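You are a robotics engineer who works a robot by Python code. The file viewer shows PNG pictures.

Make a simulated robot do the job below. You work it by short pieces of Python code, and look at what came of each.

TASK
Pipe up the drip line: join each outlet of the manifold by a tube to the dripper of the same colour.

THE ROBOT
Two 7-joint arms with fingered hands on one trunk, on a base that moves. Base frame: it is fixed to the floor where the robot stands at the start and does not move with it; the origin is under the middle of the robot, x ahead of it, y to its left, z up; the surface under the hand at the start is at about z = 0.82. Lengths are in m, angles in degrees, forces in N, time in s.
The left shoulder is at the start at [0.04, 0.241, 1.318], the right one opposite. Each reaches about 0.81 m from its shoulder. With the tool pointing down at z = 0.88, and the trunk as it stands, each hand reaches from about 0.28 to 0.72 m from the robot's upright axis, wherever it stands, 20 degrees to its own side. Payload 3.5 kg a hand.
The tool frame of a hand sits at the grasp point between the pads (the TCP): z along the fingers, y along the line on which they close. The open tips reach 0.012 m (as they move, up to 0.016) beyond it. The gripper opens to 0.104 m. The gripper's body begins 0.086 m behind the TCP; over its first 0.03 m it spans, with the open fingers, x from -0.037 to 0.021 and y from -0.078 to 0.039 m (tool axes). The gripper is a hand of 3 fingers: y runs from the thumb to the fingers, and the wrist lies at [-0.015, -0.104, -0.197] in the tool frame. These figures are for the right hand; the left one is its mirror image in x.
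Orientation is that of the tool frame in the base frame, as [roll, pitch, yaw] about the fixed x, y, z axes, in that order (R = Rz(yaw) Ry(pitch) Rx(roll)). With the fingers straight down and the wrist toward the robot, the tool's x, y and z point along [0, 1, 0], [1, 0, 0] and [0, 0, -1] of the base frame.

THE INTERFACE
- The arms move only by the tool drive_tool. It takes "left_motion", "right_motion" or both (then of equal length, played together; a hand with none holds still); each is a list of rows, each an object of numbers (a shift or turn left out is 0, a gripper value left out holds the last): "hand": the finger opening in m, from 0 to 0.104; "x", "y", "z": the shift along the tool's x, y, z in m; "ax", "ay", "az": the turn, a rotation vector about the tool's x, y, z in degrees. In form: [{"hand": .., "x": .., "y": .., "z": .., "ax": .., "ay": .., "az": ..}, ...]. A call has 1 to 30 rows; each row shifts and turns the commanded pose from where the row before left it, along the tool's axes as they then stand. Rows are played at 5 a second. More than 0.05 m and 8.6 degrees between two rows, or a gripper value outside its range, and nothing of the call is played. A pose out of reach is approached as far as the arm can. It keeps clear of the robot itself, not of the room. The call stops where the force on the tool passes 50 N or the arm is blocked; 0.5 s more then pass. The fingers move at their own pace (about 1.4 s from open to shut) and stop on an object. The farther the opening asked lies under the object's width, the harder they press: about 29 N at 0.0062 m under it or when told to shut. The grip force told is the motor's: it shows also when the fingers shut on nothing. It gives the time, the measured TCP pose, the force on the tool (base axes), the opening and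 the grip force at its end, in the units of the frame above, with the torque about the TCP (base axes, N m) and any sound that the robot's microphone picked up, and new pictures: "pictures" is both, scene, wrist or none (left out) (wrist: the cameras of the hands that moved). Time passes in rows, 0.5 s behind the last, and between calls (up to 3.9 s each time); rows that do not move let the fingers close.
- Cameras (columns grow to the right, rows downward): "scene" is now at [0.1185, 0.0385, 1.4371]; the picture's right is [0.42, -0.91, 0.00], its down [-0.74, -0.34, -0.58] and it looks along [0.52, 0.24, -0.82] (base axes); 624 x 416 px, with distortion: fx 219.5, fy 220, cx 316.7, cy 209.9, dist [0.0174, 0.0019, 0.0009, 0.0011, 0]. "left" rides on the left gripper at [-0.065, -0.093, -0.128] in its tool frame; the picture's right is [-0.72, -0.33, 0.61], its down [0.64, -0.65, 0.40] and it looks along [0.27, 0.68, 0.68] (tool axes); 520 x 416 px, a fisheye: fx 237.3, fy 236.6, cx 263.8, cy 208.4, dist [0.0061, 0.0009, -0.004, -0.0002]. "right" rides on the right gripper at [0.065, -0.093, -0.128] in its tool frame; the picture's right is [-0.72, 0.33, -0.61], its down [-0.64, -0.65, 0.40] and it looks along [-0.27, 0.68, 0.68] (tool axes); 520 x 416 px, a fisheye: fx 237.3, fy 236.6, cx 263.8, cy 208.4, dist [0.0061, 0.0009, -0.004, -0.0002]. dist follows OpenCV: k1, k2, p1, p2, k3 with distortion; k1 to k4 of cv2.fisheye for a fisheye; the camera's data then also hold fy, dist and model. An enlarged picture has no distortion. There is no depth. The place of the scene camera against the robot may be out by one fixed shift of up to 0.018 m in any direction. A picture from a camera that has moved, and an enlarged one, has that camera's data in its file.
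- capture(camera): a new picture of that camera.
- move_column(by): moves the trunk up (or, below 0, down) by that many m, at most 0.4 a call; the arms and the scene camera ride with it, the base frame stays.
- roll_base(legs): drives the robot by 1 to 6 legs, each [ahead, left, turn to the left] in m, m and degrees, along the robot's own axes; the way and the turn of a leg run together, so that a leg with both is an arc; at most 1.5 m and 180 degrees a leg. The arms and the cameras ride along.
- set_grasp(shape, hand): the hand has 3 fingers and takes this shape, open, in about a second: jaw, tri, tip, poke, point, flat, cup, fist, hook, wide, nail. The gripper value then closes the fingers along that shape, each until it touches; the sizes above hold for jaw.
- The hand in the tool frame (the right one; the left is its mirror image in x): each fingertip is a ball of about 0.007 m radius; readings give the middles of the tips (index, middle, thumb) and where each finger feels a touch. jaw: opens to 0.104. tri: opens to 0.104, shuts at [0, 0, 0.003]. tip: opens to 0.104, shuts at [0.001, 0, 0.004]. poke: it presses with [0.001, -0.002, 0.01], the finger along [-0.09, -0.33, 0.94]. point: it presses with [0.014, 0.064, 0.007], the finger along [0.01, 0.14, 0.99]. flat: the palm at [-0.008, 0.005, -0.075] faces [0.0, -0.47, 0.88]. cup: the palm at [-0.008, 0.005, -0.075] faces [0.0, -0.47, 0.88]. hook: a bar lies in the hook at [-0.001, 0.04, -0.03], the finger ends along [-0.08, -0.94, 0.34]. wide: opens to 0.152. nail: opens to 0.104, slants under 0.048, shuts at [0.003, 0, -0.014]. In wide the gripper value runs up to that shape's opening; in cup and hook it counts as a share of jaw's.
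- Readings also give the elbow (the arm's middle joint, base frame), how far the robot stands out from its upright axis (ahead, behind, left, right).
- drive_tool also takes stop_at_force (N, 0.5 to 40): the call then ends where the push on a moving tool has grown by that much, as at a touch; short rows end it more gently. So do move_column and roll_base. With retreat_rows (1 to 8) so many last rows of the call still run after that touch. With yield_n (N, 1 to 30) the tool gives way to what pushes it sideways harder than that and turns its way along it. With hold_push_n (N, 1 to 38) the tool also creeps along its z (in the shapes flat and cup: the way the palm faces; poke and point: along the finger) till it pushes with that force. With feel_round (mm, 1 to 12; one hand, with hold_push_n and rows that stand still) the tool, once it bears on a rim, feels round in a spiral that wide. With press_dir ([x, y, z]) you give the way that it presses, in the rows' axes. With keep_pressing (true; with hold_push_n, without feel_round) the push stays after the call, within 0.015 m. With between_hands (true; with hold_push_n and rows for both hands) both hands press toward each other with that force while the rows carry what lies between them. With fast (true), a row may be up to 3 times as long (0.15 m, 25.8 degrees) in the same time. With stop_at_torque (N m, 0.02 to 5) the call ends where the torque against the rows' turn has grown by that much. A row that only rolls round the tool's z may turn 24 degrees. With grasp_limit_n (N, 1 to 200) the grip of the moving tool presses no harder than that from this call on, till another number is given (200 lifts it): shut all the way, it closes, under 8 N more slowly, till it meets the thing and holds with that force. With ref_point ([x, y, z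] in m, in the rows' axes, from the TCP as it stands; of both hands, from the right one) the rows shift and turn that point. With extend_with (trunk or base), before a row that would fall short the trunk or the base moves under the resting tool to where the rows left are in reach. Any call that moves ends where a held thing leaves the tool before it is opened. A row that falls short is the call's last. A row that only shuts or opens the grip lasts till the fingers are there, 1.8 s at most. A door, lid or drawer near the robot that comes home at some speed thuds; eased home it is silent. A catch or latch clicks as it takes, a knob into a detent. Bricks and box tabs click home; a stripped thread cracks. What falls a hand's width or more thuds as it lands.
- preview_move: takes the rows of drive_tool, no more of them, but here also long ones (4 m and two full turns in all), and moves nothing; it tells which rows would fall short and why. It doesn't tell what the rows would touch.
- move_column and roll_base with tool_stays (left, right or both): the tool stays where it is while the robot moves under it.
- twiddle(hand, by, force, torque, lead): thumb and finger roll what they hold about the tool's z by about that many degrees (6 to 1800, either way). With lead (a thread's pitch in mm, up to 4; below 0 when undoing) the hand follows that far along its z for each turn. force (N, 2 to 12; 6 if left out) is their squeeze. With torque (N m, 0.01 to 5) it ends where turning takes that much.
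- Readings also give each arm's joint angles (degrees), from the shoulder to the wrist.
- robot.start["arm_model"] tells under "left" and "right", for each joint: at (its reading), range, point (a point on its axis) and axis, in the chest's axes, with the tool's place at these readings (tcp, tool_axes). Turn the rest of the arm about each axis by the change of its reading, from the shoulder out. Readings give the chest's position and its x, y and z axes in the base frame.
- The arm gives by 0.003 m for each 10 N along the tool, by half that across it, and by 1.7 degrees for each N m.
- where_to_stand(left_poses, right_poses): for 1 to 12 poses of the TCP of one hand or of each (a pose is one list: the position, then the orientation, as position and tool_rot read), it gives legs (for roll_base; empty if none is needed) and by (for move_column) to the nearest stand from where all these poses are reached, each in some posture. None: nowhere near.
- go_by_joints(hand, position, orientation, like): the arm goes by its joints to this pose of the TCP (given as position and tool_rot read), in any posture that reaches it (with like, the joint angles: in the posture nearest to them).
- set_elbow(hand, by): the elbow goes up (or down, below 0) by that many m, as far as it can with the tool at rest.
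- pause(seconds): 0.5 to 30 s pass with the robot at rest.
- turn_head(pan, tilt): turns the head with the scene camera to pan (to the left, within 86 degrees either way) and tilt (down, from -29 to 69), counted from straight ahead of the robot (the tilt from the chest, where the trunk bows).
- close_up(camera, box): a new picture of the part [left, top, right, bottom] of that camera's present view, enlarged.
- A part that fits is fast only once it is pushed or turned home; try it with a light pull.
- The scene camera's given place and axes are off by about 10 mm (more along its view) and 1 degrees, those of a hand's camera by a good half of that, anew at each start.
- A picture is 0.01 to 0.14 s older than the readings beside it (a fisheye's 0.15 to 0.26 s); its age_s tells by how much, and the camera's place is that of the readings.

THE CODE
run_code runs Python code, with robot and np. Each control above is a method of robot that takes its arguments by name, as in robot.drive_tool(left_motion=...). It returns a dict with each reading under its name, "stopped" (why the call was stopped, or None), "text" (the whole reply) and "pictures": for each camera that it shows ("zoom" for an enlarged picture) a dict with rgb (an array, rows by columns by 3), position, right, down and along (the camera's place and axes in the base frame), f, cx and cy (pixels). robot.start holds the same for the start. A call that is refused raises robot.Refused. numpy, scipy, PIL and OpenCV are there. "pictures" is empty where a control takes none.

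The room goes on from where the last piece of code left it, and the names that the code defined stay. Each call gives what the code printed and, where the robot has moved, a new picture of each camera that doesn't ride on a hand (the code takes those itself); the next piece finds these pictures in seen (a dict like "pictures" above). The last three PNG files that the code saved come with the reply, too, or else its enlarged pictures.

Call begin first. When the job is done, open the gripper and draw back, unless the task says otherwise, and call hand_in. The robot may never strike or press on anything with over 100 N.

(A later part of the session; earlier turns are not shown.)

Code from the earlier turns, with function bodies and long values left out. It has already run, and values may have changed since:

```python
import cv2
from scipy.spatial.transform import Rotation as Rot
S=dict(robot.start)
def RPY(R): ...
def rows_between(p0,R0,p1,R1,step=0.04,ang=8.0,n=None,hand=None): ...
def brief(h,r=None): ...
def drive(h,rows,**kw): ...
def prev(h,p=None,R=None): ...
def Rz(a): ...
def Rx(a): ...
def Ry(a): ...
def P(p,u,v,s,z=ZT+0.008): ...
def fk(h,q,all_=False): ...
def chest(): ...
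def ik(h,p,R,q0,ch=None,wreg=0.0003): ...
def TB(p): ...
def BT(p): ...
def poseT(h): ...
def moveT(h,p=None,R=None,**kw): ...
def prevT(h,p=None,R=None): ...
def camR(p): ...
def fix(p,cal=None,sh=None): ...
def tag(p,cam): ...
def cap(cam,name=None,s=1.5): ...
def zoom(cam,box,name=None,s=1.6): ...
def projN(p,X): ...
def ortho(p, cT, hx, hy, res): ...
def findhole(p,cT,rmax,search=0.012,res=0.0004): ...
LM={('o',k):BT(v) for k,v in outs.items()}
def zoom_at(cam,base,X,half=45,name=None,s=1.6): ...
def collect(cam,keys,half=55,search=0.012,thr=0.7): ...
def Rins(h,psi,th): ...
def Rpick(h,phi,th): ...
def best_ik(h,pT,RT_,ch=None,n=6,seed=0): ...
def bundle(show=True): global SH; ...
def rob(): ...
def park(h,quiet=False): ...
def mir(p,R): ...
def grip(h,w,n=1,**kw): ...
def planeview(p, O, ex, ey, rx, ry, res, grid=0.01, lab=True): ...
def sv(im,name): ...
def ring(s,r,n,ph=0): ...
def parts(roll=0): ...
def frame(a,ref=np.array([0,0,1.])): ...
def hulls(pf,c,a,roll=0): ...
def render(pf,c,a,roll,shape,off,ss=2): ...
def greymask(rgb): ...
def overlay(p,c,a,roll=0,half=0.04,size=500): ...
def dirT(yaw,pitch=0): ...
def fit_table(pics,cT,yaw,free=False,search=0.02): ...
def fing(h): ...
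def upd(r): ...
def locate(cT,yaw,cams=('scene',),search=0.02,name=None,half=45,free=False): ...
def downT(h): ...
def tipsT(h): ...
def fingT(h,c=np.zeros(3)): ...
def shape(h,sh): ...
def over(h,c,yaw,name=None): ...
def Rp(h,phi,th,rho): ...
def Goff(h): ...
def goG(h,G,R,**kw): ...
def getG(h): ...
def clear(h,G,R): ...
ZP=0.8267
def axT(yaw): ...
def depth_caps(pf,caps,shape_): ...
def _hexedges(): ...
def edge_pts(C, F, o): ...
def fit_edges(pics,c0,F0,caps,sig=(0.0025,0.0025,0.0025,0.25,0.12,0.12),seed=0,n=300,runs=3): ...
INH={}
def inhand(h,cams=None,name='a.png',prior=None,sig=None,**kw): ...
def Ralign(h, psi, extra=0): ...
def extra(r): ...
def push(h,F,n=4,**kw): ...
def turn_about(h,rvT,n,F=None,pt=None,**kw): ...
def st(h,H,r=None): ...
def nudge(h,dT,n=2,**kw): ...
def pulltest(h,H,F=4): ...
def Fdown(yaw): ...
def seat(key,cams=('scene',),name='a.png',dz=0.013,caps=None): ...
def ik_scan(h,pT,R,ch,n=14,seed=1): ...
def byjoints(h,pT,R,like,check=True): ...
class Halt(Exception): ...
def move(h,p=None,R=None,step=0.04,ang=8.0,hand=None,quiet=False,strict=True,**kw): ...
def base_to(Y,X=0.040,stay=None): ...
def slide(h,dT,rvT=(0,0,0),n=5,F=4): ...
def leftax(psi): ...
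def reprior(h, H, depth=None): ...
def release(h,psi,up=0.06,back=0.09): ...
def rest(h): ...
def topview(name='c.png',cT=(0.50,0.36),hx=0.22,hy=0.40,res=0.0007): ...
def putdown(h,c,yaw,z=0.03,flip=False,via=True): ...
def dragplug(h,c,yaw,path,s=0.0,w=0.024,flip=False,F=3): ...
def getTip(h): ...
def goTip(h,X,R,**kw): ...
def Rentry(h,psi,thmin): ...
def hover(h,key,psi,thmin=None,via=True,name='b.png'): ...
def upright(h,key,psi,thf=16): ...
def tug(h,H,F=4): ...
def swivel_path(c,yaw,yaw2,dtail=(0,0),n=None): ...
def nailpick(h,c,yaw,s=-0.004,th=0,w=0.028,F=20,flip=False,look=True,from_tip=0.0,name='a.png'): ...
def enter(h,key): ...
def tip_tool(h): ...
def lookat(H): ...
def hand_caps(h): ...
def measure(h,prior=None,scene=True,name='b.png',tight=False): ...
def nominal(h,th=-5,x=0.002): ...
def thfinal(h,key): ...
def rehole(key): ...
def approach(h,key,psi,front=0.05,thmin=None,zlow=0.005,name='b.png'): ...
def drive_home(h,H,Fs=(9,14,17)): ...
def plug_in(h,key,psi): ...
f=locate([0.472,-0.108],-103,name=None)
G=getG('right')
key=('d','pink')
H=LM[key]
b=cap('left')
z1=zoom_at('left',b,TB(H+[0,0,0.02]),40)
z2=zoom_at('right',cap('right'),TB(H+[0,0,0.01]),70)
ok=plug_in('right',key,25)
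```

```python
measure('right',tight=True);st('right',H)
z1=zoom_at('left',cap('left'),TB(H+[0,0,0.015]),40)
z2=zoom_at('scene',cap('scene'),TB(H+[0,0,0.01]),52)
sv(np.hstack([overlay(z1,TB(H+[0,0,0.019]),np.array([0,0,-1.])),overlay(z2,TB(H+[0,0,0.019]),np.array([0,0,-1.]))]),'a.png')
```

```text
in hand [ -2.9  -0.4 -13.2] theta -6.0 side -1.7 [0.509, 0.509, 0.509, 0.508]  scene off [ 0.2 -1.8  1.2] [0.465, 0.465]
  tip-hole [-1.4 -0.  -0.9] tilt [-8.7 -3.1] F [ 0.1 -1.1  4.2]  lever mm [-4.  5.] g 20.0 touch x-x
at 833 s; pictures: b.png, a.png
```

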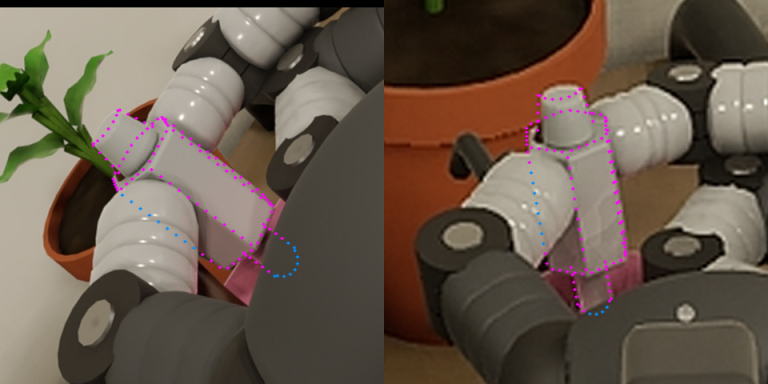

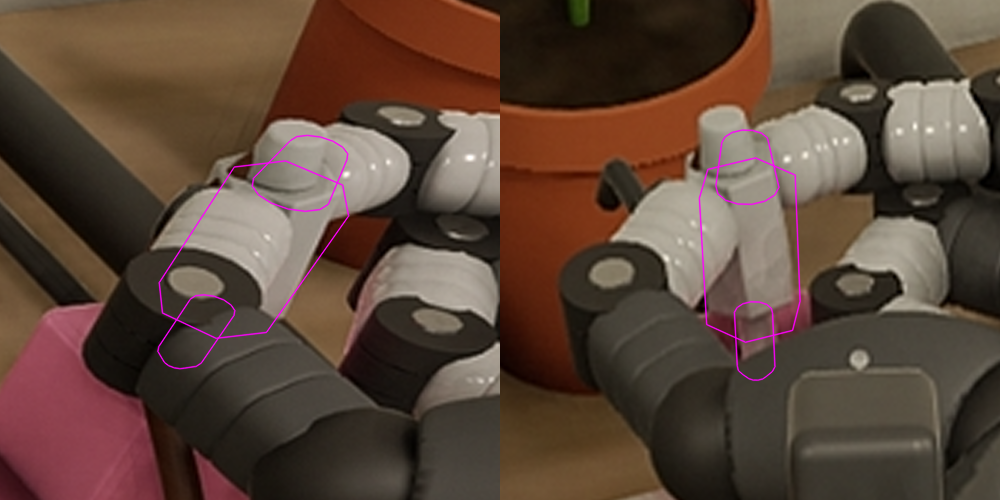

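```python
r=upd(robot.drive_tool(right_motion=[{}]*3,hold_push_n=6,feel_round=4,press_dir=downT('right')));st('right',H,r);print(r['text'][-300:])
measure('right',tight=True);st('right',H)
```

```text
tip-hole [-0.2  0.4 -2.5] tilt [-9.1 -3.2] F [ 1.2 -1.   2.5]  g 19.8 touch x-x 
   >> right hand out of reach, approached as far as the arm can: row 3 (row 3: joint 7 at its end (1 is at the shoulder); short by 0.0 m and 0.0 degrees)
 -0.0024]
trunk travel left (down, up): [-0.315, 0.439]
robot x, y, heading: [-0.0422, 0.2018, 12.0]
stands out: [0.757, 0.24, 0.454, 0.305]
chest position: [-0.0055, 0.214, 1.2199]
chest axes: [[0.9723, 0.203, -0.1159], [-0.2044, 0.9789, 0.0], [0.1135, 0.0237, 0.9933]]
head pan, tilt: [-22.4, 45.1]
in hand [ -2.1  -1.  -15.3] theta -5.1 side -1.1 [0.468, 0.459, 0.458, 0.458]  scene off [ 0.  -1.5  0.8] [0.438, 0.438]
  tip-hole [-2.   0.3 -2.1] tilt [-8.  -3.3] F [ 1.2 -1.   2.5]  g 19.8 touch x-x
at 847 s; pictures: scene, b.png
```

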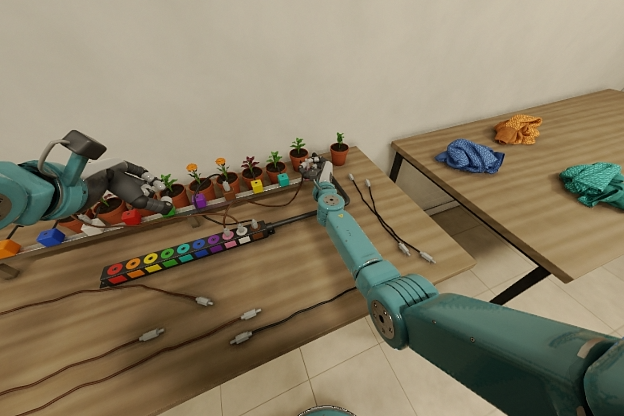

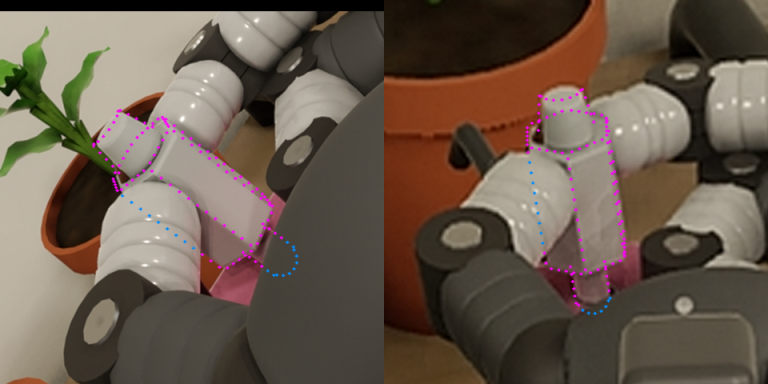

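```python
R=poseT('right')[1]
goTip('right',H+[0,0,0.03],R,step=0.008,quiet=True);upd(robot.pause(seconds=0.5))
z1=zoom_at('left',cap('left'),TB(H+[0,0,0.03]),40);z2=zoom_at('scene',cap('scene'),TB(H+[0,0,0.03]),52)
goTip('right',H+[-0.03,-0.11,0.04],R,step=0.012,quiet=True);upd(robot.pause(seconds=0.7));st('right',H)
z3=zoom_at('left',cap('left'),TB(getG('right')),50);z4=zoom_at('scene',cap('scene'),TB(getG('right')+[0,0.03,-0.02]),60)
sv(np.vstack([np.hstack([z1['rgb'][50:464],z2['rgb'][:414]]),np.hstack([z3['rgb'][50:464],z4['rgb'][:414]])]),'a.png')
```

```text
tip-hole [ -29.4 -109.5   38.5] tilt [-8.  -3.2] F [-1.1  0.5  0.3]  g 20.0 touch x-x
at 852 s; pictures: scene, a.png
```

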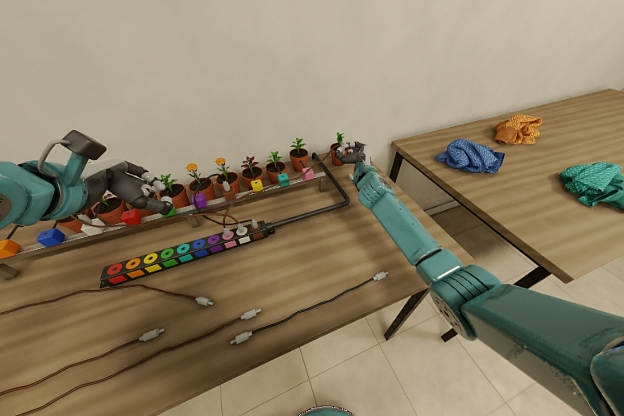

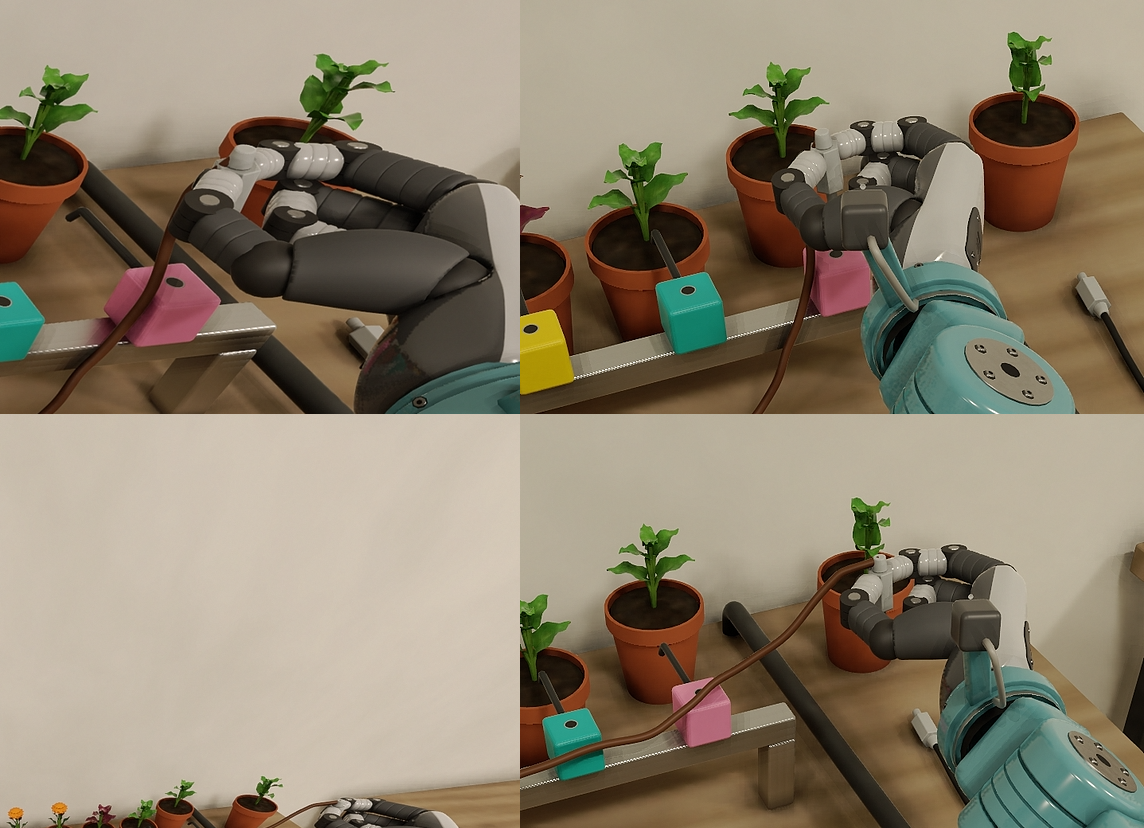

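```python
rest('left')
goTip('right',H+[-0.02,-0.125,0.025],poseT('right')[1],step=0.008,quiet=True)
base_to(0.27,stay='right')
R,ex=Rentry('right',-5,5);print(prevT('right',getTip('right')-R@tip_tool('right'),R)['text'][:250])
goTip('right',getTip('right'),R,ang=4);upd(robot.pause(seconds=0.5));st('right',H)
z4=zoom_at('scene',cap('scene'),TB(getG('right')+[0,0.03,-0.02]),52,'a.png',1.3)
```

```text
left: p=[0.3482, 0.6236, 1.1013] rpy=[-179.8, 25.1, 127.1] F=[-0.7, 0.2, 0.2] w=0.0325 g=0.1 q=[38.6, 73.7, -11.9, 127.6, 64.9, -80.0, 74.2]
base (array([0.0406, 0.2694, 1.2205]), np.float64(-0.20017854341042707))
every row is in reach
right fingertips at the last pose, as now bent (base frame): [[0.733, -0.016, 0.981], [0.686, -0.01, 0.973], [0.729, 0.007, 0.981]]
right: p=[0.7455, -0.003, 0.9778] rpy=[168.9, -84.9, 18.3] F=[0.1, -0.3, -0.5] w=0.0072 g=19.8 q=[45.2, -1.8, 19.5, 54.9, -93.5, -27.4, 166.7]
  tip-hole [ -20.3 -126.4   27.7] tilt [-10.    0.9] F [0.4 0.1 0.2]  g 20.1 touch x-x
at 859 s; pictures: scene, a.png
```

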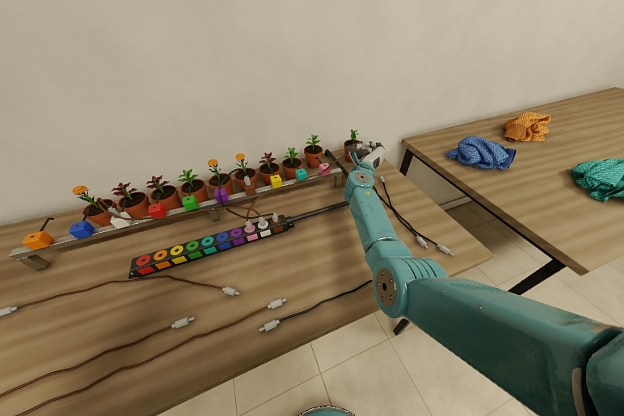

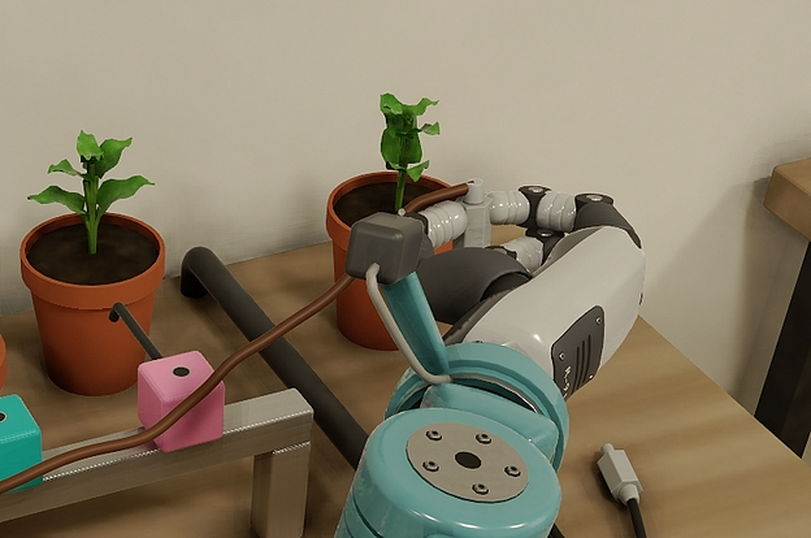

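```python
base_to(0.385);lookat(H);R=poseT('right')[1]
goTip('right',H+[-0.004,0,0.012],R,step=0.008,quiet=True,stop_at_force=3)
goTip('right',H+[0,0,0.006],R,step=0.004,quiet=True,stop_at_force=3);upd(robot.pause(seconds=0.5))
measure('right',prior=nominal('right',-5,0.003),tight=True);st('right',H);print(S['right_joint angles'])
z4=zoom_at('scene',cap('scene'),TB(getG('right')+[0,0.03,-0.02]),52,'a.png',1.3)
```

```text
base (array([0.0405, 0.3823, 1.2202]), np.float64(-0.19453169202472154))
   >> right hand out of reach, approached as far as the arm can: row 2 (row 2: joint 7 at its end (1 is at the shoulder); short by 0.004 m and 0.0 degrees)
right: p=[0.7287, 0.1151, 0.9686] rpy=[168.9, -84.9, 18.3] F=[0.3, -0.5, 0.1] w=0.0072 g=20.1 q=[46.5, 1.9, 11.1, 49.3, -91.3, -32.1, 173.1]
Traceback (most recent call last):
  File "code108", line 3, in <module>
    goTip('right',H+[-0.004,0,0.012],R,step=0.008,quiet=True,stop_at_force=3)
    ~~~~~^^^^^^^^^^^^^^^^^^^^^^^^^^^^^^^^^^^^^^^^^^^^^^^^^^^^^^^^^^^^^^^^^^^^
  File "code78", line 26, in goTip
    def goTip(h,X,R,**kw): return moveT(h,np.array(X)-R@tip_tool(h)-OFF[h],R,**kw)
                                  ~~~~~^^^^^^^^^^^^^^^^^^^^^^^^^^^^^^^^^^^^^^^^^^^
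  File "code11", line 3, in moveT
    return move(h,None if p is None else TB(p),None if R is None else RT@R,**kw)
  File "code62", line 11, in move
    brief(h,r);raise Halt(f'{h} short by {e:.3f} m {ea:.1f} deg; {r["stopped"]}')
               ^^^^^^^^^^^^^^^^^^^^^^^^^^^^^^^^^^^^^^^^^^^^^^^^^^^^^^^^^^^^^^^^^^
Halt: right short by 0.013 m 0.1 deg; None
at 863 s; pictures: scene
```

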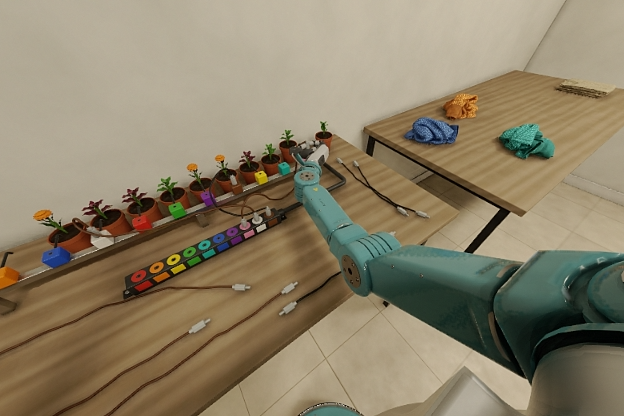

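```python
R,ex=Rentry('right',12,4);goTip('right',H+[-0.012,-0.008,0.022],R,step=0.006,ang=4,quiet=True)
base_to(0.32,X=0.06,stay='right');lookat(H)
goTip('right',H+[-0.004,0,0.012],R,step=0.008,quiet=True,stop_at_force=3)
goTip('right',H+[0,0,0.006],R,step=0.004,quiet=True,stop_at_force=3);upd(robot.pause(seconds=0.5))
measure('right',prior=nominal('right',-5,0.003),tight=True);st('right',H);print(S['right_joint angles'])
z4=zoom_at('scene',cap('scene'),TB(getG('right')+[0,0.03,-0.02]),52,'a.png',1.3)
```

```text
base (array([0.0605, 0.3204, 1.2195]), np.float64(-0.19899873248564148))
in hand [ -4.4  -0.9 -14.1] theta -6.0 side -1.9 [0.441, 0.44, 0.44, 0.44]  scene off [ 0.1 -1.1  0.9] [0.406, 0.405]
  tip-hole [-0.4 -0.1  3.2] tilt [-9.8 -0.9] F [ 0.1 -0.7  0.5]  g 19.6 touch x-x 
[37.2, -1.4, 11.5, 62.4, -80.0, -16.3, 160.1]
at 870 s; pictures: scene, b.png, a.png
```

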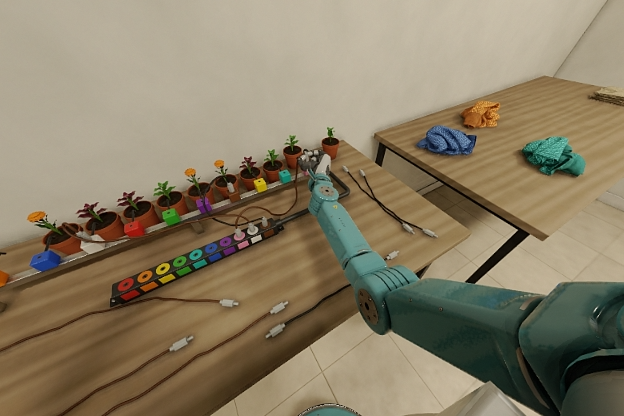

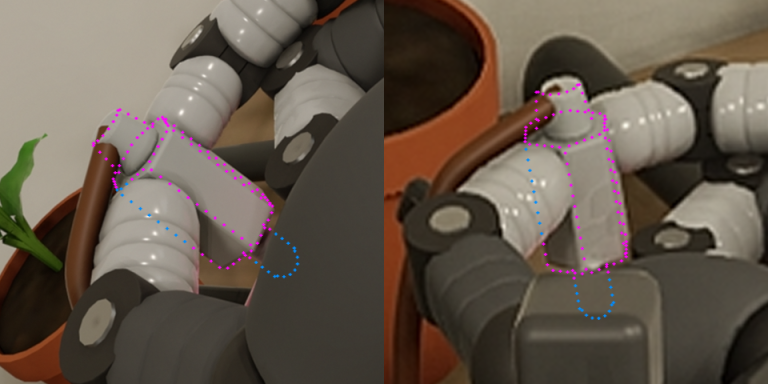

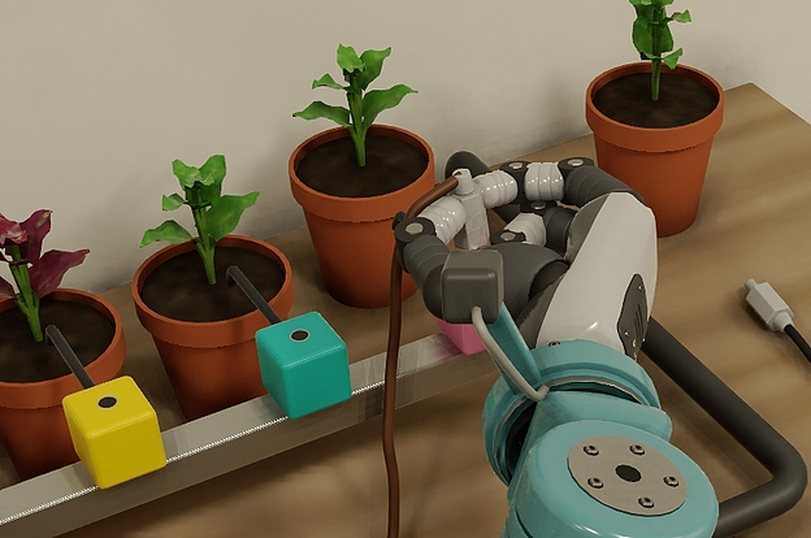

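```python
ok=plug_in('right',key,12)
if ok:
    release('right',12);rest('right');g=seat(key,('scene',))
    zoom_at('scene',cap('scene'),TB([0.66,0.12,0.90]),100,'c.png',1.4)
else: measure('right',tight=True)
```

```text
tip-hole [-0.5 -0.2  3.2] tilt [-9.8 -0.9] F [0.2 0.5 0.2]  g 20.0 touch x-x 
  tip-hole [ 0.   0.4 -5.9] tilt [-9.8 -1.2] F [-0.2 -0.3  3.8]  lever mm [ 2. -1.] g 19.6 touch x-x 
  tip-hole [-2.2 -0.3 -5.2] tilt [-10.4  -1.3] F [ 1.4 -0.3  2.9]  lever mm [  9. -12.] g 19.9 touch x-x 
  tip-hole [ 1.2  1.3 -6.8] tilt [-0. -0.] F [ 3.  -0.4  2.5]  g 19.7 touch x-x 
  tip-hole [ 1.1  1.8 -9.8] tilt [-0.4 -0.2] F [ 2.5 -0.3  7.1]  lever mm [-4.  0.] g 25.1 touch x-x 
  tip-hole [  2.    0.9 -15.7] tilt [-0.4 -0.2] F [ 1.6 -1.5  9.7]  lever mm [-3.  6.] g 25.0 touch xxx 
   >> heard: snap
SNAP
right: p=[0.4616, 0.0871, 1.1012] rpy=[-179.8, -25.2, 76.7] F=[0.1, 0.7, 0.2] w=0.0316 g=0.1 q=[32.0, 80.0, -7.5, 130.9, 67.7, -75.2, 77.1]
('d', 'pink') centre-hole [-0.3 -0.1 11.4] gap -0.6 tilt [ 0.4 -0.1] vertex 23 [0.436, 0.453, 0.449]
at 889 s; pictures: scene, a.png, c.png
```

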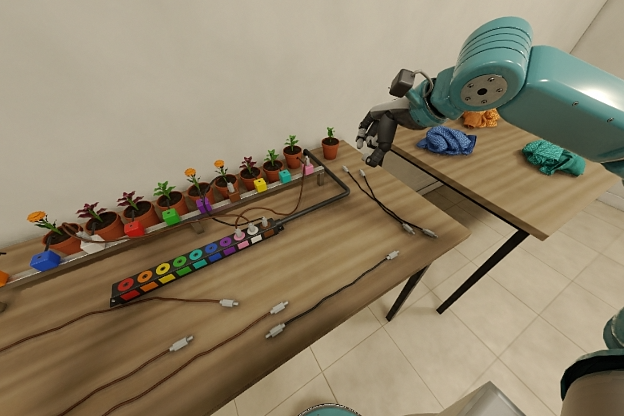

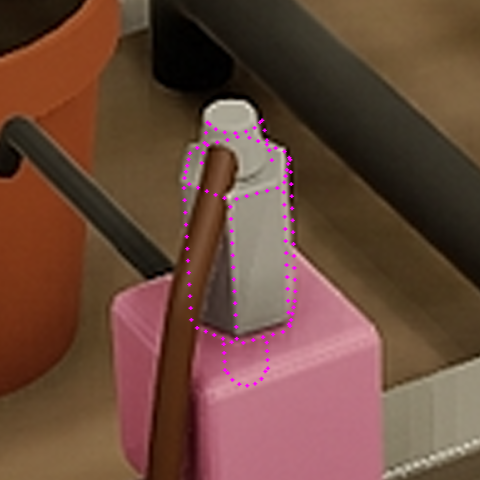

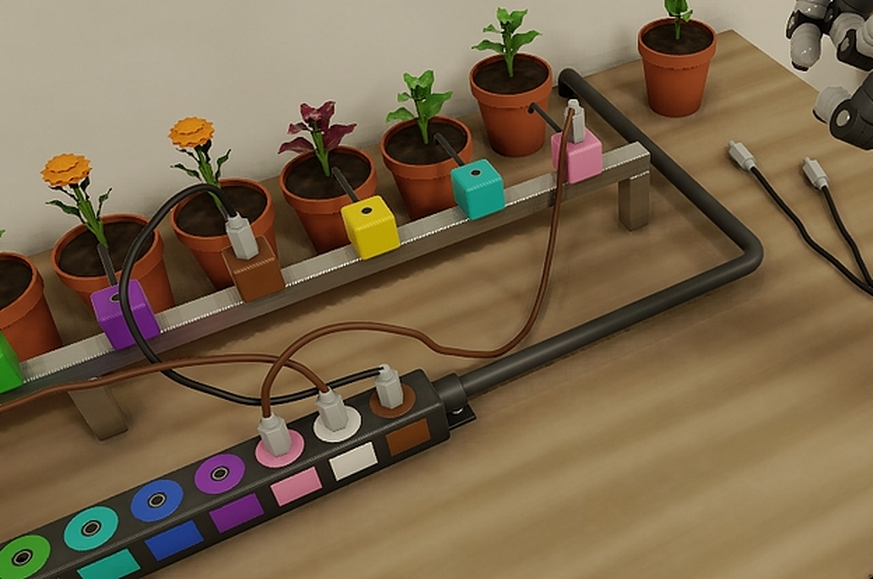

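```python
import inspect
upd(robot.turn_head(pan=0,tilt=55))
topview('c.png',(0.55,0.30),0.28,0.62,0.0009)
```

```text
at 890 s; pictures: scene, c.png
```

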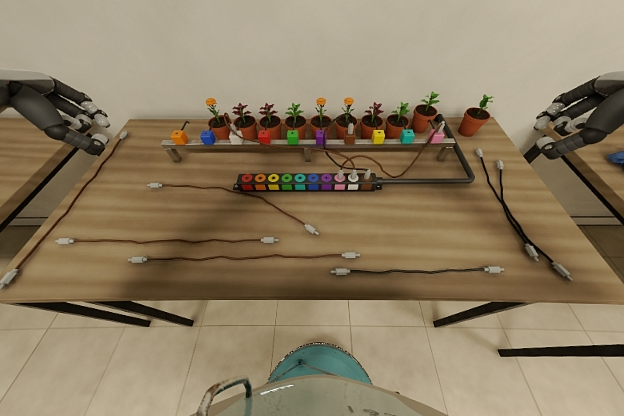

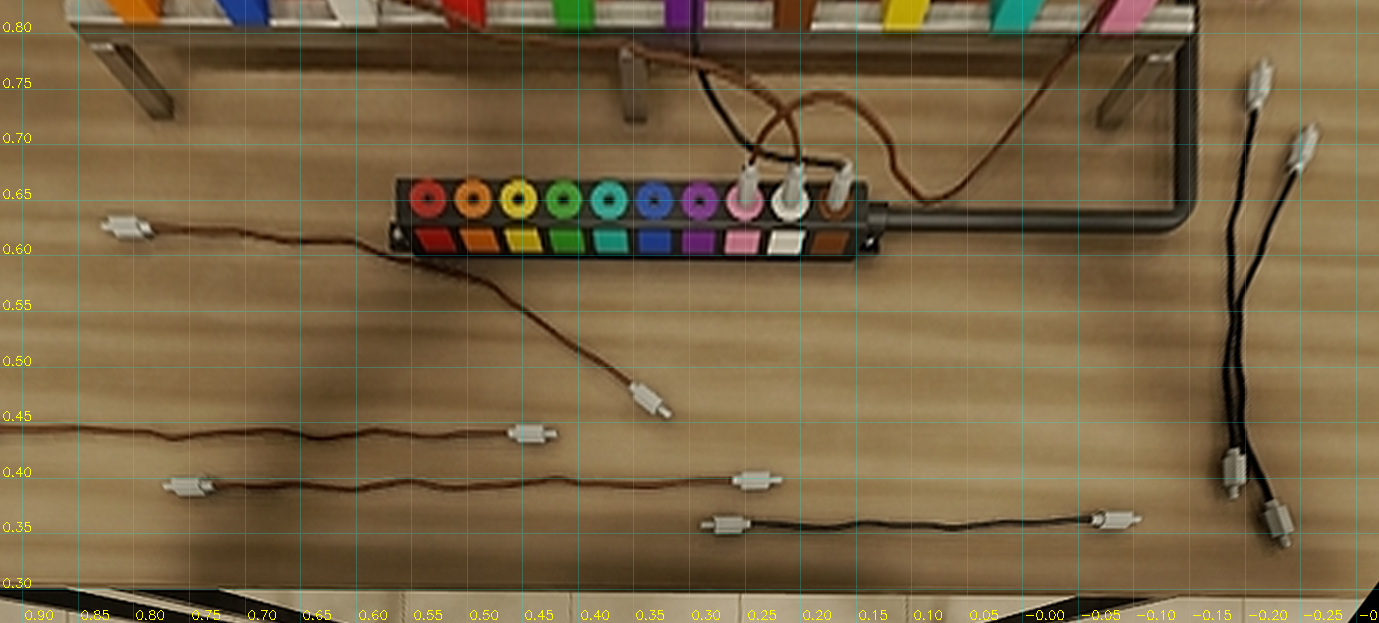

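```python
print(S['left_fingertips'],S.get('left_opening'),[k for k in S if 'left' in k])
f=locate([0.357,0.265],90,name='a.png');f2=locate([0.398,0.24],-90);f3=locate([0.362,-0.082],-90)
print(rob())
```

```text
[[-0.0021, 0.0227, -0.0142], [0.0088, -0.0037, -0.0468], [-0.0017, -0.0243, -0.0154]] None ['left_position', 'left_tool_rot', 'left_wrist_force', 'left_wrist_torque', 'left_gripper_width', 'left_grasp_force', 'left_shape', 'left_fingertips', 'left_joint angles', 'left_elbow', 'trunk travel left (down, up)', "left joints allow a turn about the tool's z of", 'left_mean force', 'stopped in row 10 (left hand)', 'stopped in row 8 (left hand)', 'stopped in row 9 (left hand)', 'stopped in row 6 (left hand)', 'stopped in row 11 (left hand)']
plug [0.3574 0.2646 0.8267] yaw 91.1 score 0.80
plug [0.3977 0.2403 0.8267] yaw -89.5 score 0.85
plug [ 0.3618 -0.082   0.8267] yaw -89.1 score 0.69
(array([0.0607, 0.3197, 1.2189]), np.float64(-0.19899873248564148))
at 890 s; pictures: a.png
```

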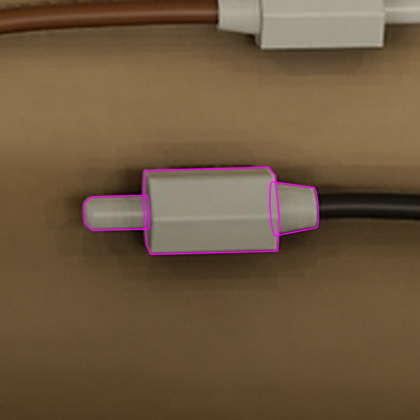

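```python
base_to(0.05,0.03)
h='left';lookat(np.array([0.4,0.25,ZP]))
f2=locate([0.398,0.24],-90)
dragplug(h,f2['c'],f2['yaw'],[(0.44,0.243,-84)],flip=True)
p,R=poseT(h);moveT(h,p+[0.02,0.12,0.05],R)
f2=locate([0.44,0.243],-85);f=locate([0.357,0.265],90,name='a.png')
topview('c.png',(0.50,0.20),0.22,0.45,0.0008)
```

```text
base (array([0.031 , 0.0501, 1.2205]), np.float64(-0.20017854341042707))
plug [0.3957 0.2413 0.8267] yaw -89.2 score 0.63
  w 0.0213 g 5.1 F [0.3, -0.1, 2.0] | idx [12.2, -1.4, 3.1] [6.5, -1.8, -0.1] | mid  None | th [-13.2, -2.1, 3.5] [-7.9, -1.2, 1.1]
  w 0.0078 g 3.0 F [0.3, -0.4, 2.2] | idx [13.1, -1.0, 2.8] [8.3, -2.9, 0.0] | mid  None | th [-11.4, -1.7, 1.4] [-7.9, -2.0, 0.1]
  w 0.0076 g 2.3 F [-0.9, 0.2, 2.0] | idx [12.6, 1.5, 0.2] [7.6, 0.2, -2.9] | mid  None | th [-11.7, -1.6, -1.0] [-7.4, -0.6, -2.8]
left: p=[0.3739, 0.4517, 0.9645] rpy=[-179.7, 0.3, 107.9] F=[0.6, -0.2, -0.2] w=0.0255 g=0.1 q=[38.8, 63.2, -33.4, 125.1, 43.1, -81.2, 52.4]
plug [0.4377 0.2442 0.8267] yaw -81.7 score 0.56
plug [0.3557 0.2659 0.8267] yaw 90.9 score 0.80
at 912 s; pictures: scene, a.png, c.png
```

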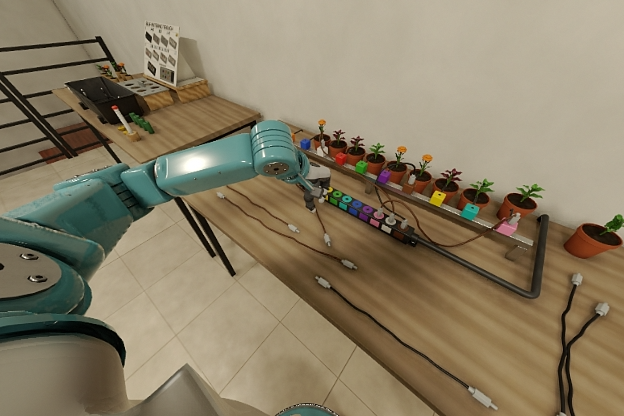

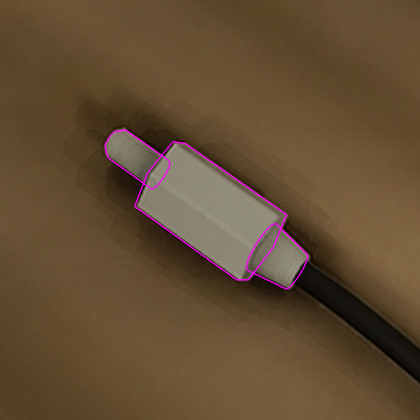

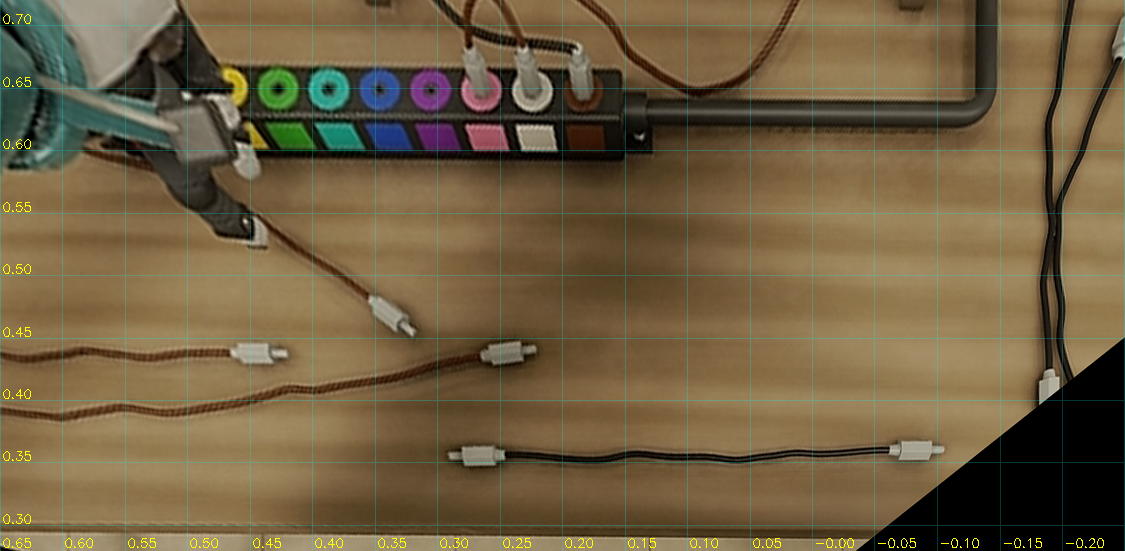

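```python
h='left';key=('o','purple');psi=-25
nailpick(h,f['c'],f['yaw'],s=-0.0055)
goG(h,getG(h)+[0.01,0.0,0.07],poseT(h)[1],step=0.015,quiet=True)
goG(h,[0.50,0.29,0.95],Rins(h,-55,45),step=0.02,ang=6)
base_to(0.05,0.06)
approach(h,key,psi)
```

```text
plug [0.3569 0.2656 0.8267] yaw 90.8 score 0.71
  w 0.0283 g 0.1 F [-1.2, 0.4, 2.0] | idx [21.8, -6.0, 1.0] [17.8, -10.5, -5.7] | mid  None | th [-21.1, -5.9, 2.7] None
  w 0.0089 g 19.4 F [0.8, 0.4, 0.5] | idx [9.5, -2.6, -1.1] [5.7, -2.8, -0.5] | mid  None | th [-12.6, -0.2, 1.7] [-9.1, -1.4, -0.4]
left: p=[0.4363, 0.3817, 0.9357] rpy=[-179.9, 45.0, 137.1] F=[0.6, -0.1, 0.0] w=0.0078 g=20.1 q=[17.0, 49.0, -24.2, 123.6, 18.1, -57.7, 98.2]
base (array([0.0585, 0.0488, 1.2186]), np.float64(-0.20464634875547105))
hole ('o', 'purple') [-1.  -0.1  0. ] 0.85
in hand [  1.3  -0.4 -14.8] theta -0.1 side -0.2 [0.589, 0.589, 0.589, 0.589] 
in hand [  4.8  -2.  -10.8] theta -1.8 side -6.3 [0.443, 0.294, 0.293, 0.291]  scene off [0.2 2.  1.1] [0.547, 0.547]
  tip-hole [ 0.5 -2.1  2.7] tilt [-10.4  -1.8] F [0.  0.6 0.7]  g 20.4 touch x-x 
  q [11.3, 1.1, -3.6, 87.0, -64.5, -16.9, 152.3] elbow [0.1314 0.2924 0.9177]
at 943 s; pictures: scene, a.png, b.png
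```

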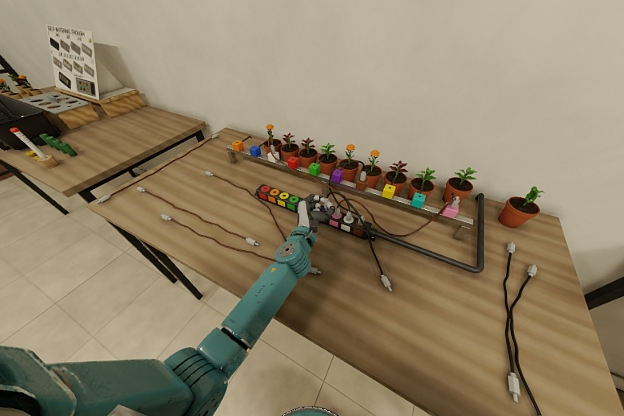

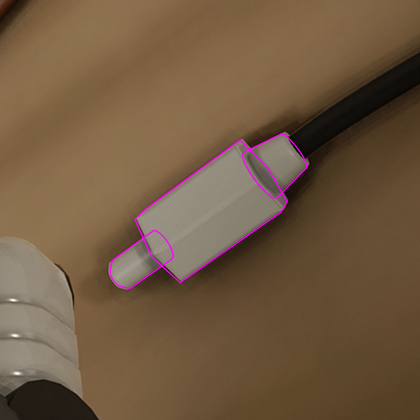

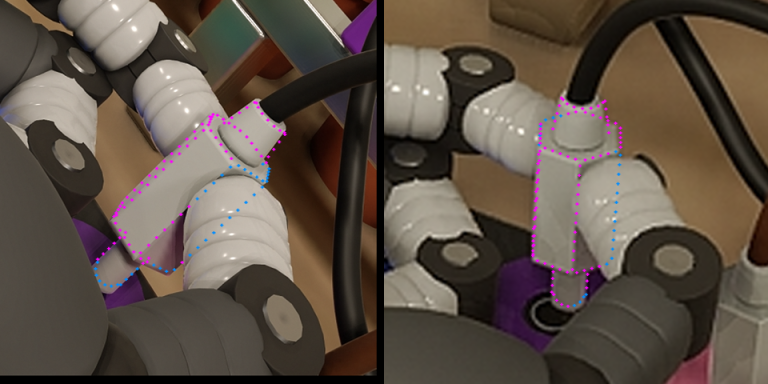

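```python
goTip(h,LM[key]+[0,0,0.004],poseT(h)[1],step=0.003,stop_at_force=3,quiet=True)
ok=plug_in(h,key,psi)
z=zoom_at('scene',cap('scene'),TB(LM[key]+[0,0,0.014]),52,'a.png')
```

```text
tip-hole [1.5 2.  2.7] tilt [-10.4  -1.8] F [ 1.2 -0.3  0.1]  g 19.8 touch x-x 
  tip-hole [-0.4 -2.2 -2.7] tilt [-10.3  -1.8] F [0.4 0.  3.8]  lever mm [11. -8.] g 19.9 touch x-x 
  tip-hole [-2.  -1.4 -2.5] tilt [-11.4  -1.3] F [1.5 0.5 4.2]  lever mm [-9. -0.] g 19.8 touch x-x 
  tip-hole [ 1.2 -1.9 -2.4] tilt [ 0. -0.] F [ 2.3 -0.1  4.5]  lever mm [-10.   7.] g 19.7 touch x-x 
  tip-hole [ 2.  -1.7 -3. ] tilt [0.  0.1] F [1.3 0.3 7.6]  lever mm [-4.  5.] g 24.7 touch x-x 
  tip-hole [ 1.7 -2.  -5.4] tilt [0.3 0.2] F [ 2.4  0.5 12.9]  lever mm [-4.  2.] g 25.5 touch x-x 
  tip-hole [ 2.3 -1.8 -5.9] tilt [0.3 0.2] F [ 2.2  0.1 17.2]  lever mm [-5.  1.] g 24.6 touch x-x 
  tip-hole [ 1.  -1.2 -4.8] tilt [0.4 0.2] F [ 3.3 -0.9 15.2]  lever mm [-2.  7.] g 25.0 touch x-x 
  tip-hole [ 1.5 -2.1 -4.5] tilt [0.4 0.1] F [ 2.6 -0.4 15.6]  lever mm [-5.  4.] g 24.6 touch x-x 
  tip-hole [ 4.7 -1.7 -4.9] tilt [0.4 0.1] F [ 2.4 -0.7 16.2]  lever mm [-8.  5.] g 25.5 touch x-x 
  tip-hole [ 2.5 -3.5 -4.2] tilt [0.3 0.2] F [ 2.1  0.4 15.8]  lever mm [-4.  6.] g 25.2 touch x-x 
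  tip-hole [ 1.6 -3.2 -5.4] tilt [0.5 0.1] F [ 3.  -1.1 16.2]  lever mm [-4.  5.] g 25.0 touch x-x 
no snap
at 960 s; pictures: scene, a.png
```

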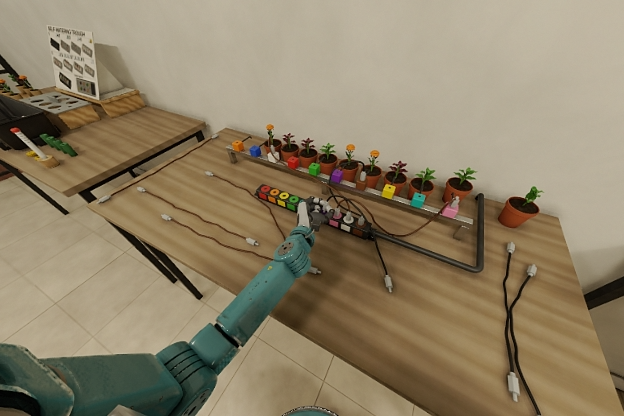

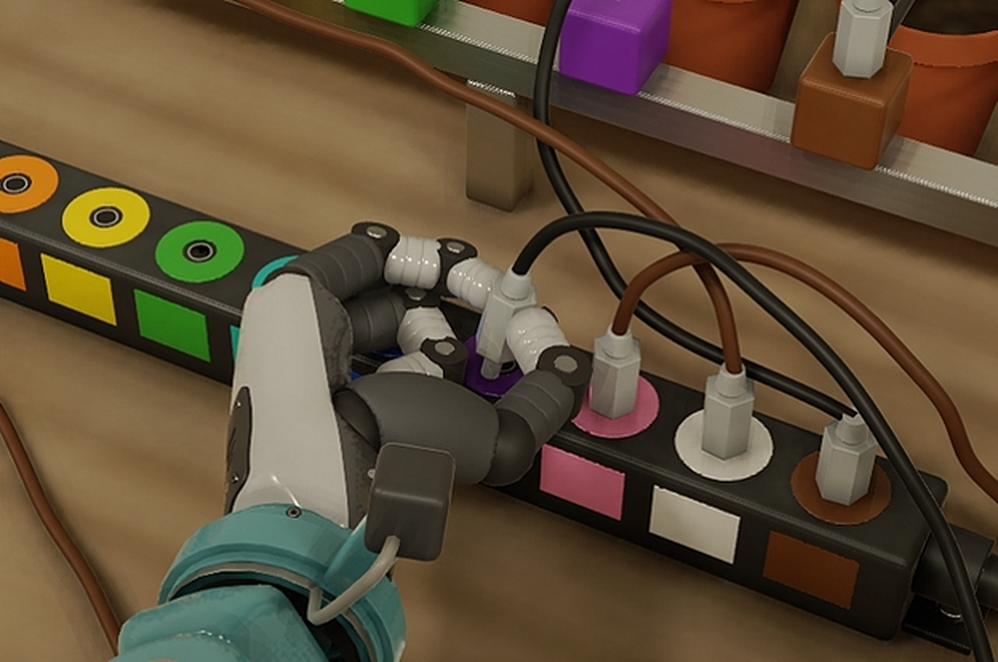

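```python
H=LM[key]
p,R=poseT(h);moveT(h,p+[0,0,0.012],R,step=0.004,quiet=True);upd(robot.pause(seconds=0.5))
sg=-1
best=None
for th0 in(-10,-20,-30):
    ct,Ft=nominal(h);Q=Rot.from_rotvec(np.radians([0,th0,0])).as_matrix()
    for s in(1,-1):
        Qs=Q if s==1 else Q.T
        g=Goff(h);sc=measure(h,prior=(g+Qs@(ct-g),Qs@Ft),scene=False,name=None)
        if best is None or sc>best[0]: best=(sc,INH[h])
INH[h]=best[1];measure(h,tight=True);st(h,H)
```

```text
left: p=[0.5533, 0.4111, 0.884] rpy=[179.7, 77.9, 166.4] F=[-0.1, -0.7, -0.4] w=0.0074 g=24.8 q=[10.7, 6.2, -9.0, 91.4, -50.5, -25.7, 140.8]
Traceback (most recent call last):
  File "code117", line 2, in <module>
    p,R=poseT(h);moveT(h,p+[0,0,0.012],R,step=0.004,quiet=True);upd(robot.pause(seconds=0.5))
                 ~~~~~^^^^^^^^^^^^^^^^^^^^^^^^^^^^^^^^^^^^^^^^^
  File "code11", line 3, in moveT
    return move(h,None if p is None else TB(p),None if R is None else RT@R,**kw)
  File "code62", line 11, in move
    brief(h,r);raise Halt(f'{h} short by {e:.3f} m {ea:.1f} deg; {r["stopped"]}')
               ^^^^^^^^^^^^^^^^^^^^^^^^^^^^^^^^^^^^^^^^^^^^^^^^^^^^^^^^^^^^^^^^^^
Halt: left short by 0.009 m 0.7 deg; None
at 961 s; pictures: scene
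```

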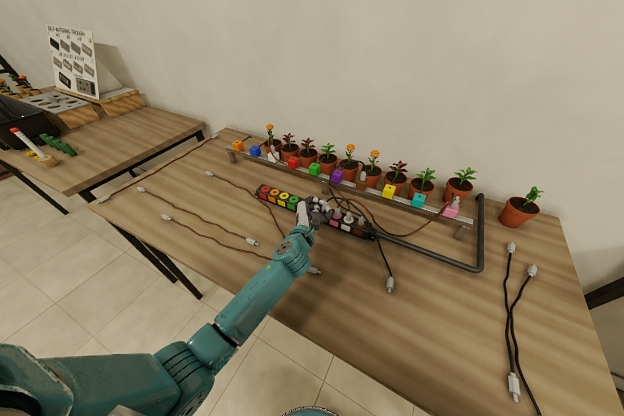

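```python
p,R=poseT(h);moveT(h,p+[0,0,0.008],R,step=0.004,quiet=True,strict=False);upd(robot.pause(seconds=0.5))
def remeasure(h,ths=(0,-15,15,-30,30)):
    best=None
    for th0 in ths:
        ct,Ft=nominal(h);Q=Rot.from_rotvec(np.radians([0,th0,0])).as_matrix()
        g=Goff(h);sc=measure(h,prior=(g+Q@(ct-g),Q@Ft),scene=False,name=None)
        if best is None or sc>best[0]: best=(sc,INH[h])
    INH[h]=best[1];return measure(h,tight=True)
remeasure(h);st(h,H)
```

```text
in hand [  4.7  -0.7 -16. ] theta -3.7 side 11.2 [0.391, 0.391, 0.383, 0.362] 
in hand [  4.6  -0.8 -16.4] theta -2.9 side 11.6 [0.369, 0.365, 0.3, 0.24] 
in hand [  6.3  -1.4 -16.6] theta -10.4 side 3.4 [0.353, 0.353, 0.349, 0.348] 
in hand [  2.8  -1.2 -10.7] theta 30.3 side -0.1 [0.241, 0.241, 0.24, 0.228] 
in hand [  0.2  -1.6 -14.4] theta -27.7 side -0.8 [0.274, 0.261, 0.257, 0.249] 
in hand [  4.7  -0.7 -16.1] theta -3.5 side 11.5 [0.454, 0.452, 0.45, 0.445]  scene off [ 1.2 -0.3  0.9] [0.471, 0.471]
  tip-hole [-9.7  7.5 10.2] tilt [-8.6 16.8] F [ 0.3  0.1 -0.4]  g 26.2 touch x-x
at 963 s; pictures: scene, b.png
```

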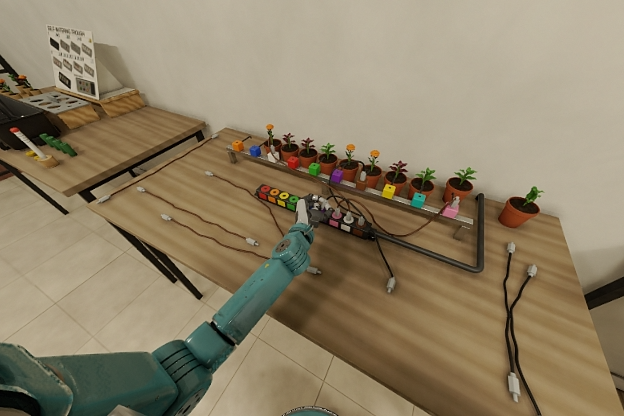

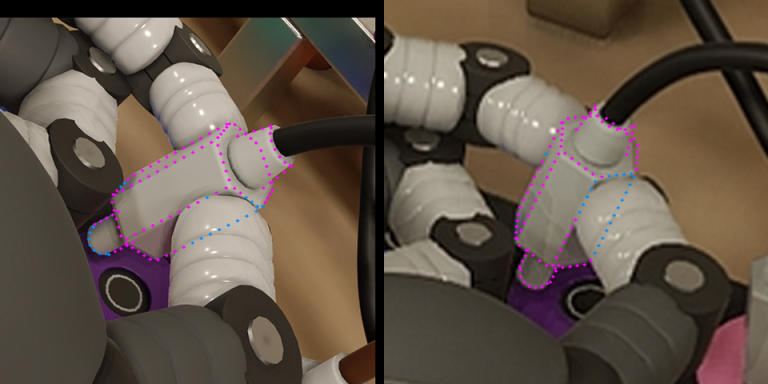

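```python
R,ex=Rentry(h,psi,10);print(ex)
R0=poseT(h)[1];R=(Rot.from_rotvec(0.7*Rot.from_matrix(R@R0.T).as_rotvec()).as_matrix())@R0
goTip(h,H+[0,0,0.007],R,step=0.004,ang=3,stop_at_force=3,quiet=True);upd(robot.pause(seconds=0.5));st(h,H)
goTip(h,H+[0,0,0.003],R,step=0.004,ang=3,stop_at_force=3,quiet=True);upd(robot.pause(seconds=0.5));st(h,H)
measure(h,tight=True);st(h,H);print(S[h+'_joint angles'])
```

```text
13.400176197596263
  tip-hole [ 0.8 -0.6  7.3] tilt [-11.2   9.2] F [-0.5 -0.4  0.1]  g 25.5 touch x-x 
  tip-hole [1.5 0.2 3.7] tilt [-11.    8.8] F [0.4 0.  0.2]  g 24.6 touch x-x 
in hand [  4.5  -1.5 -15.7] theta -2.2 side 6.7 [0.454, 0.45, 0.449, 0.446]  scene off [0.4 0.6 0.7] [0.463, 0.463]
  tip-hole [ 0.5 -1.7  3.5] tilt [-11.9   3.9] F [0.4 0.  0.2]  g 24.6 touch x-x 
[13.0, 4.7, -8.7, 90.7, -43.1, -29.3, 140.1]
at 966 s; pictures: scene, b.png
```

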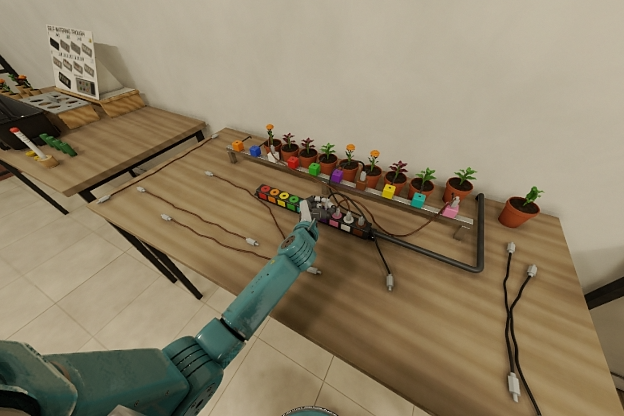

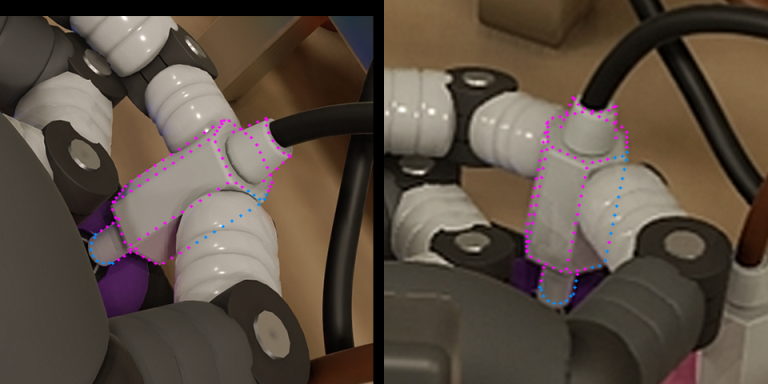

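```python
def down(h,d=0.012,F=2.5,step=0.0012):
    p,R=poseT(h);w=R.T@np.array([0,0,-step]);n=int(np.ceil(d/step))
    return upd(robot.drive_tool(**{h+'_motion':[dict(x=float(w[0]),y=float(w[1]),z=float(w[2]))]*n},stop_at_force=F))
def centre(h,H,z=None,tol=0.0005):
    for i in range(3):
        e=H-getTip(h);e[2]=0 if z is None else e[2]+z
        if np.linalg.norm(e)<tol: break
        nudge(h,e*0.9,2)
    st(h,H)
centre(h,H)
r=down(h);st(h,H,r)
r=push(h,4,4);st(h,H,r)
measure(h,tight=True);st(h,H)
```

```text
tip-hole [-0.1  0.2  2.3] tilt [-11.9   3.9] F [ 0.5  0.5 -0.2]  g 25.1 touch x-x 
  tip-hole [-0.5  2.  -3.3] tilt [-11.9   3.9] F [0.9 0.9 0.9]  g 25.0 touch x-x stopped in row 7 (left hand): the force on the tool changed by as much as w
   >> stopped in row 7 (left hand): the force on the tool changed by as much as was asked; the commanded pose now lies on the row's line, as far along as the tool got
  tip-hole [ 0.3  1.5 -3.3] tilt [-11.9   4. ] F [ 0.5 -0.1  4.7]  lever mm [10. -2.] g 24.8 touch x-x 
in hand [  2.3  -1.9 -13.7] theta -1.0 side 0.3 [0.479, 0.479, 0.479, 0.478]  scene off [ 1.2 -0.1  1. ] [0.506, 0.506]
  tip-hole [ 2.5 -2.9 -1. ] tilt [-13.4  -2.3] F [ 0.5 -0.1  4.7]  lever mm [8. 3.] g 24.8 touch x-x
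at 970 s; pictures: scene, b.png
```

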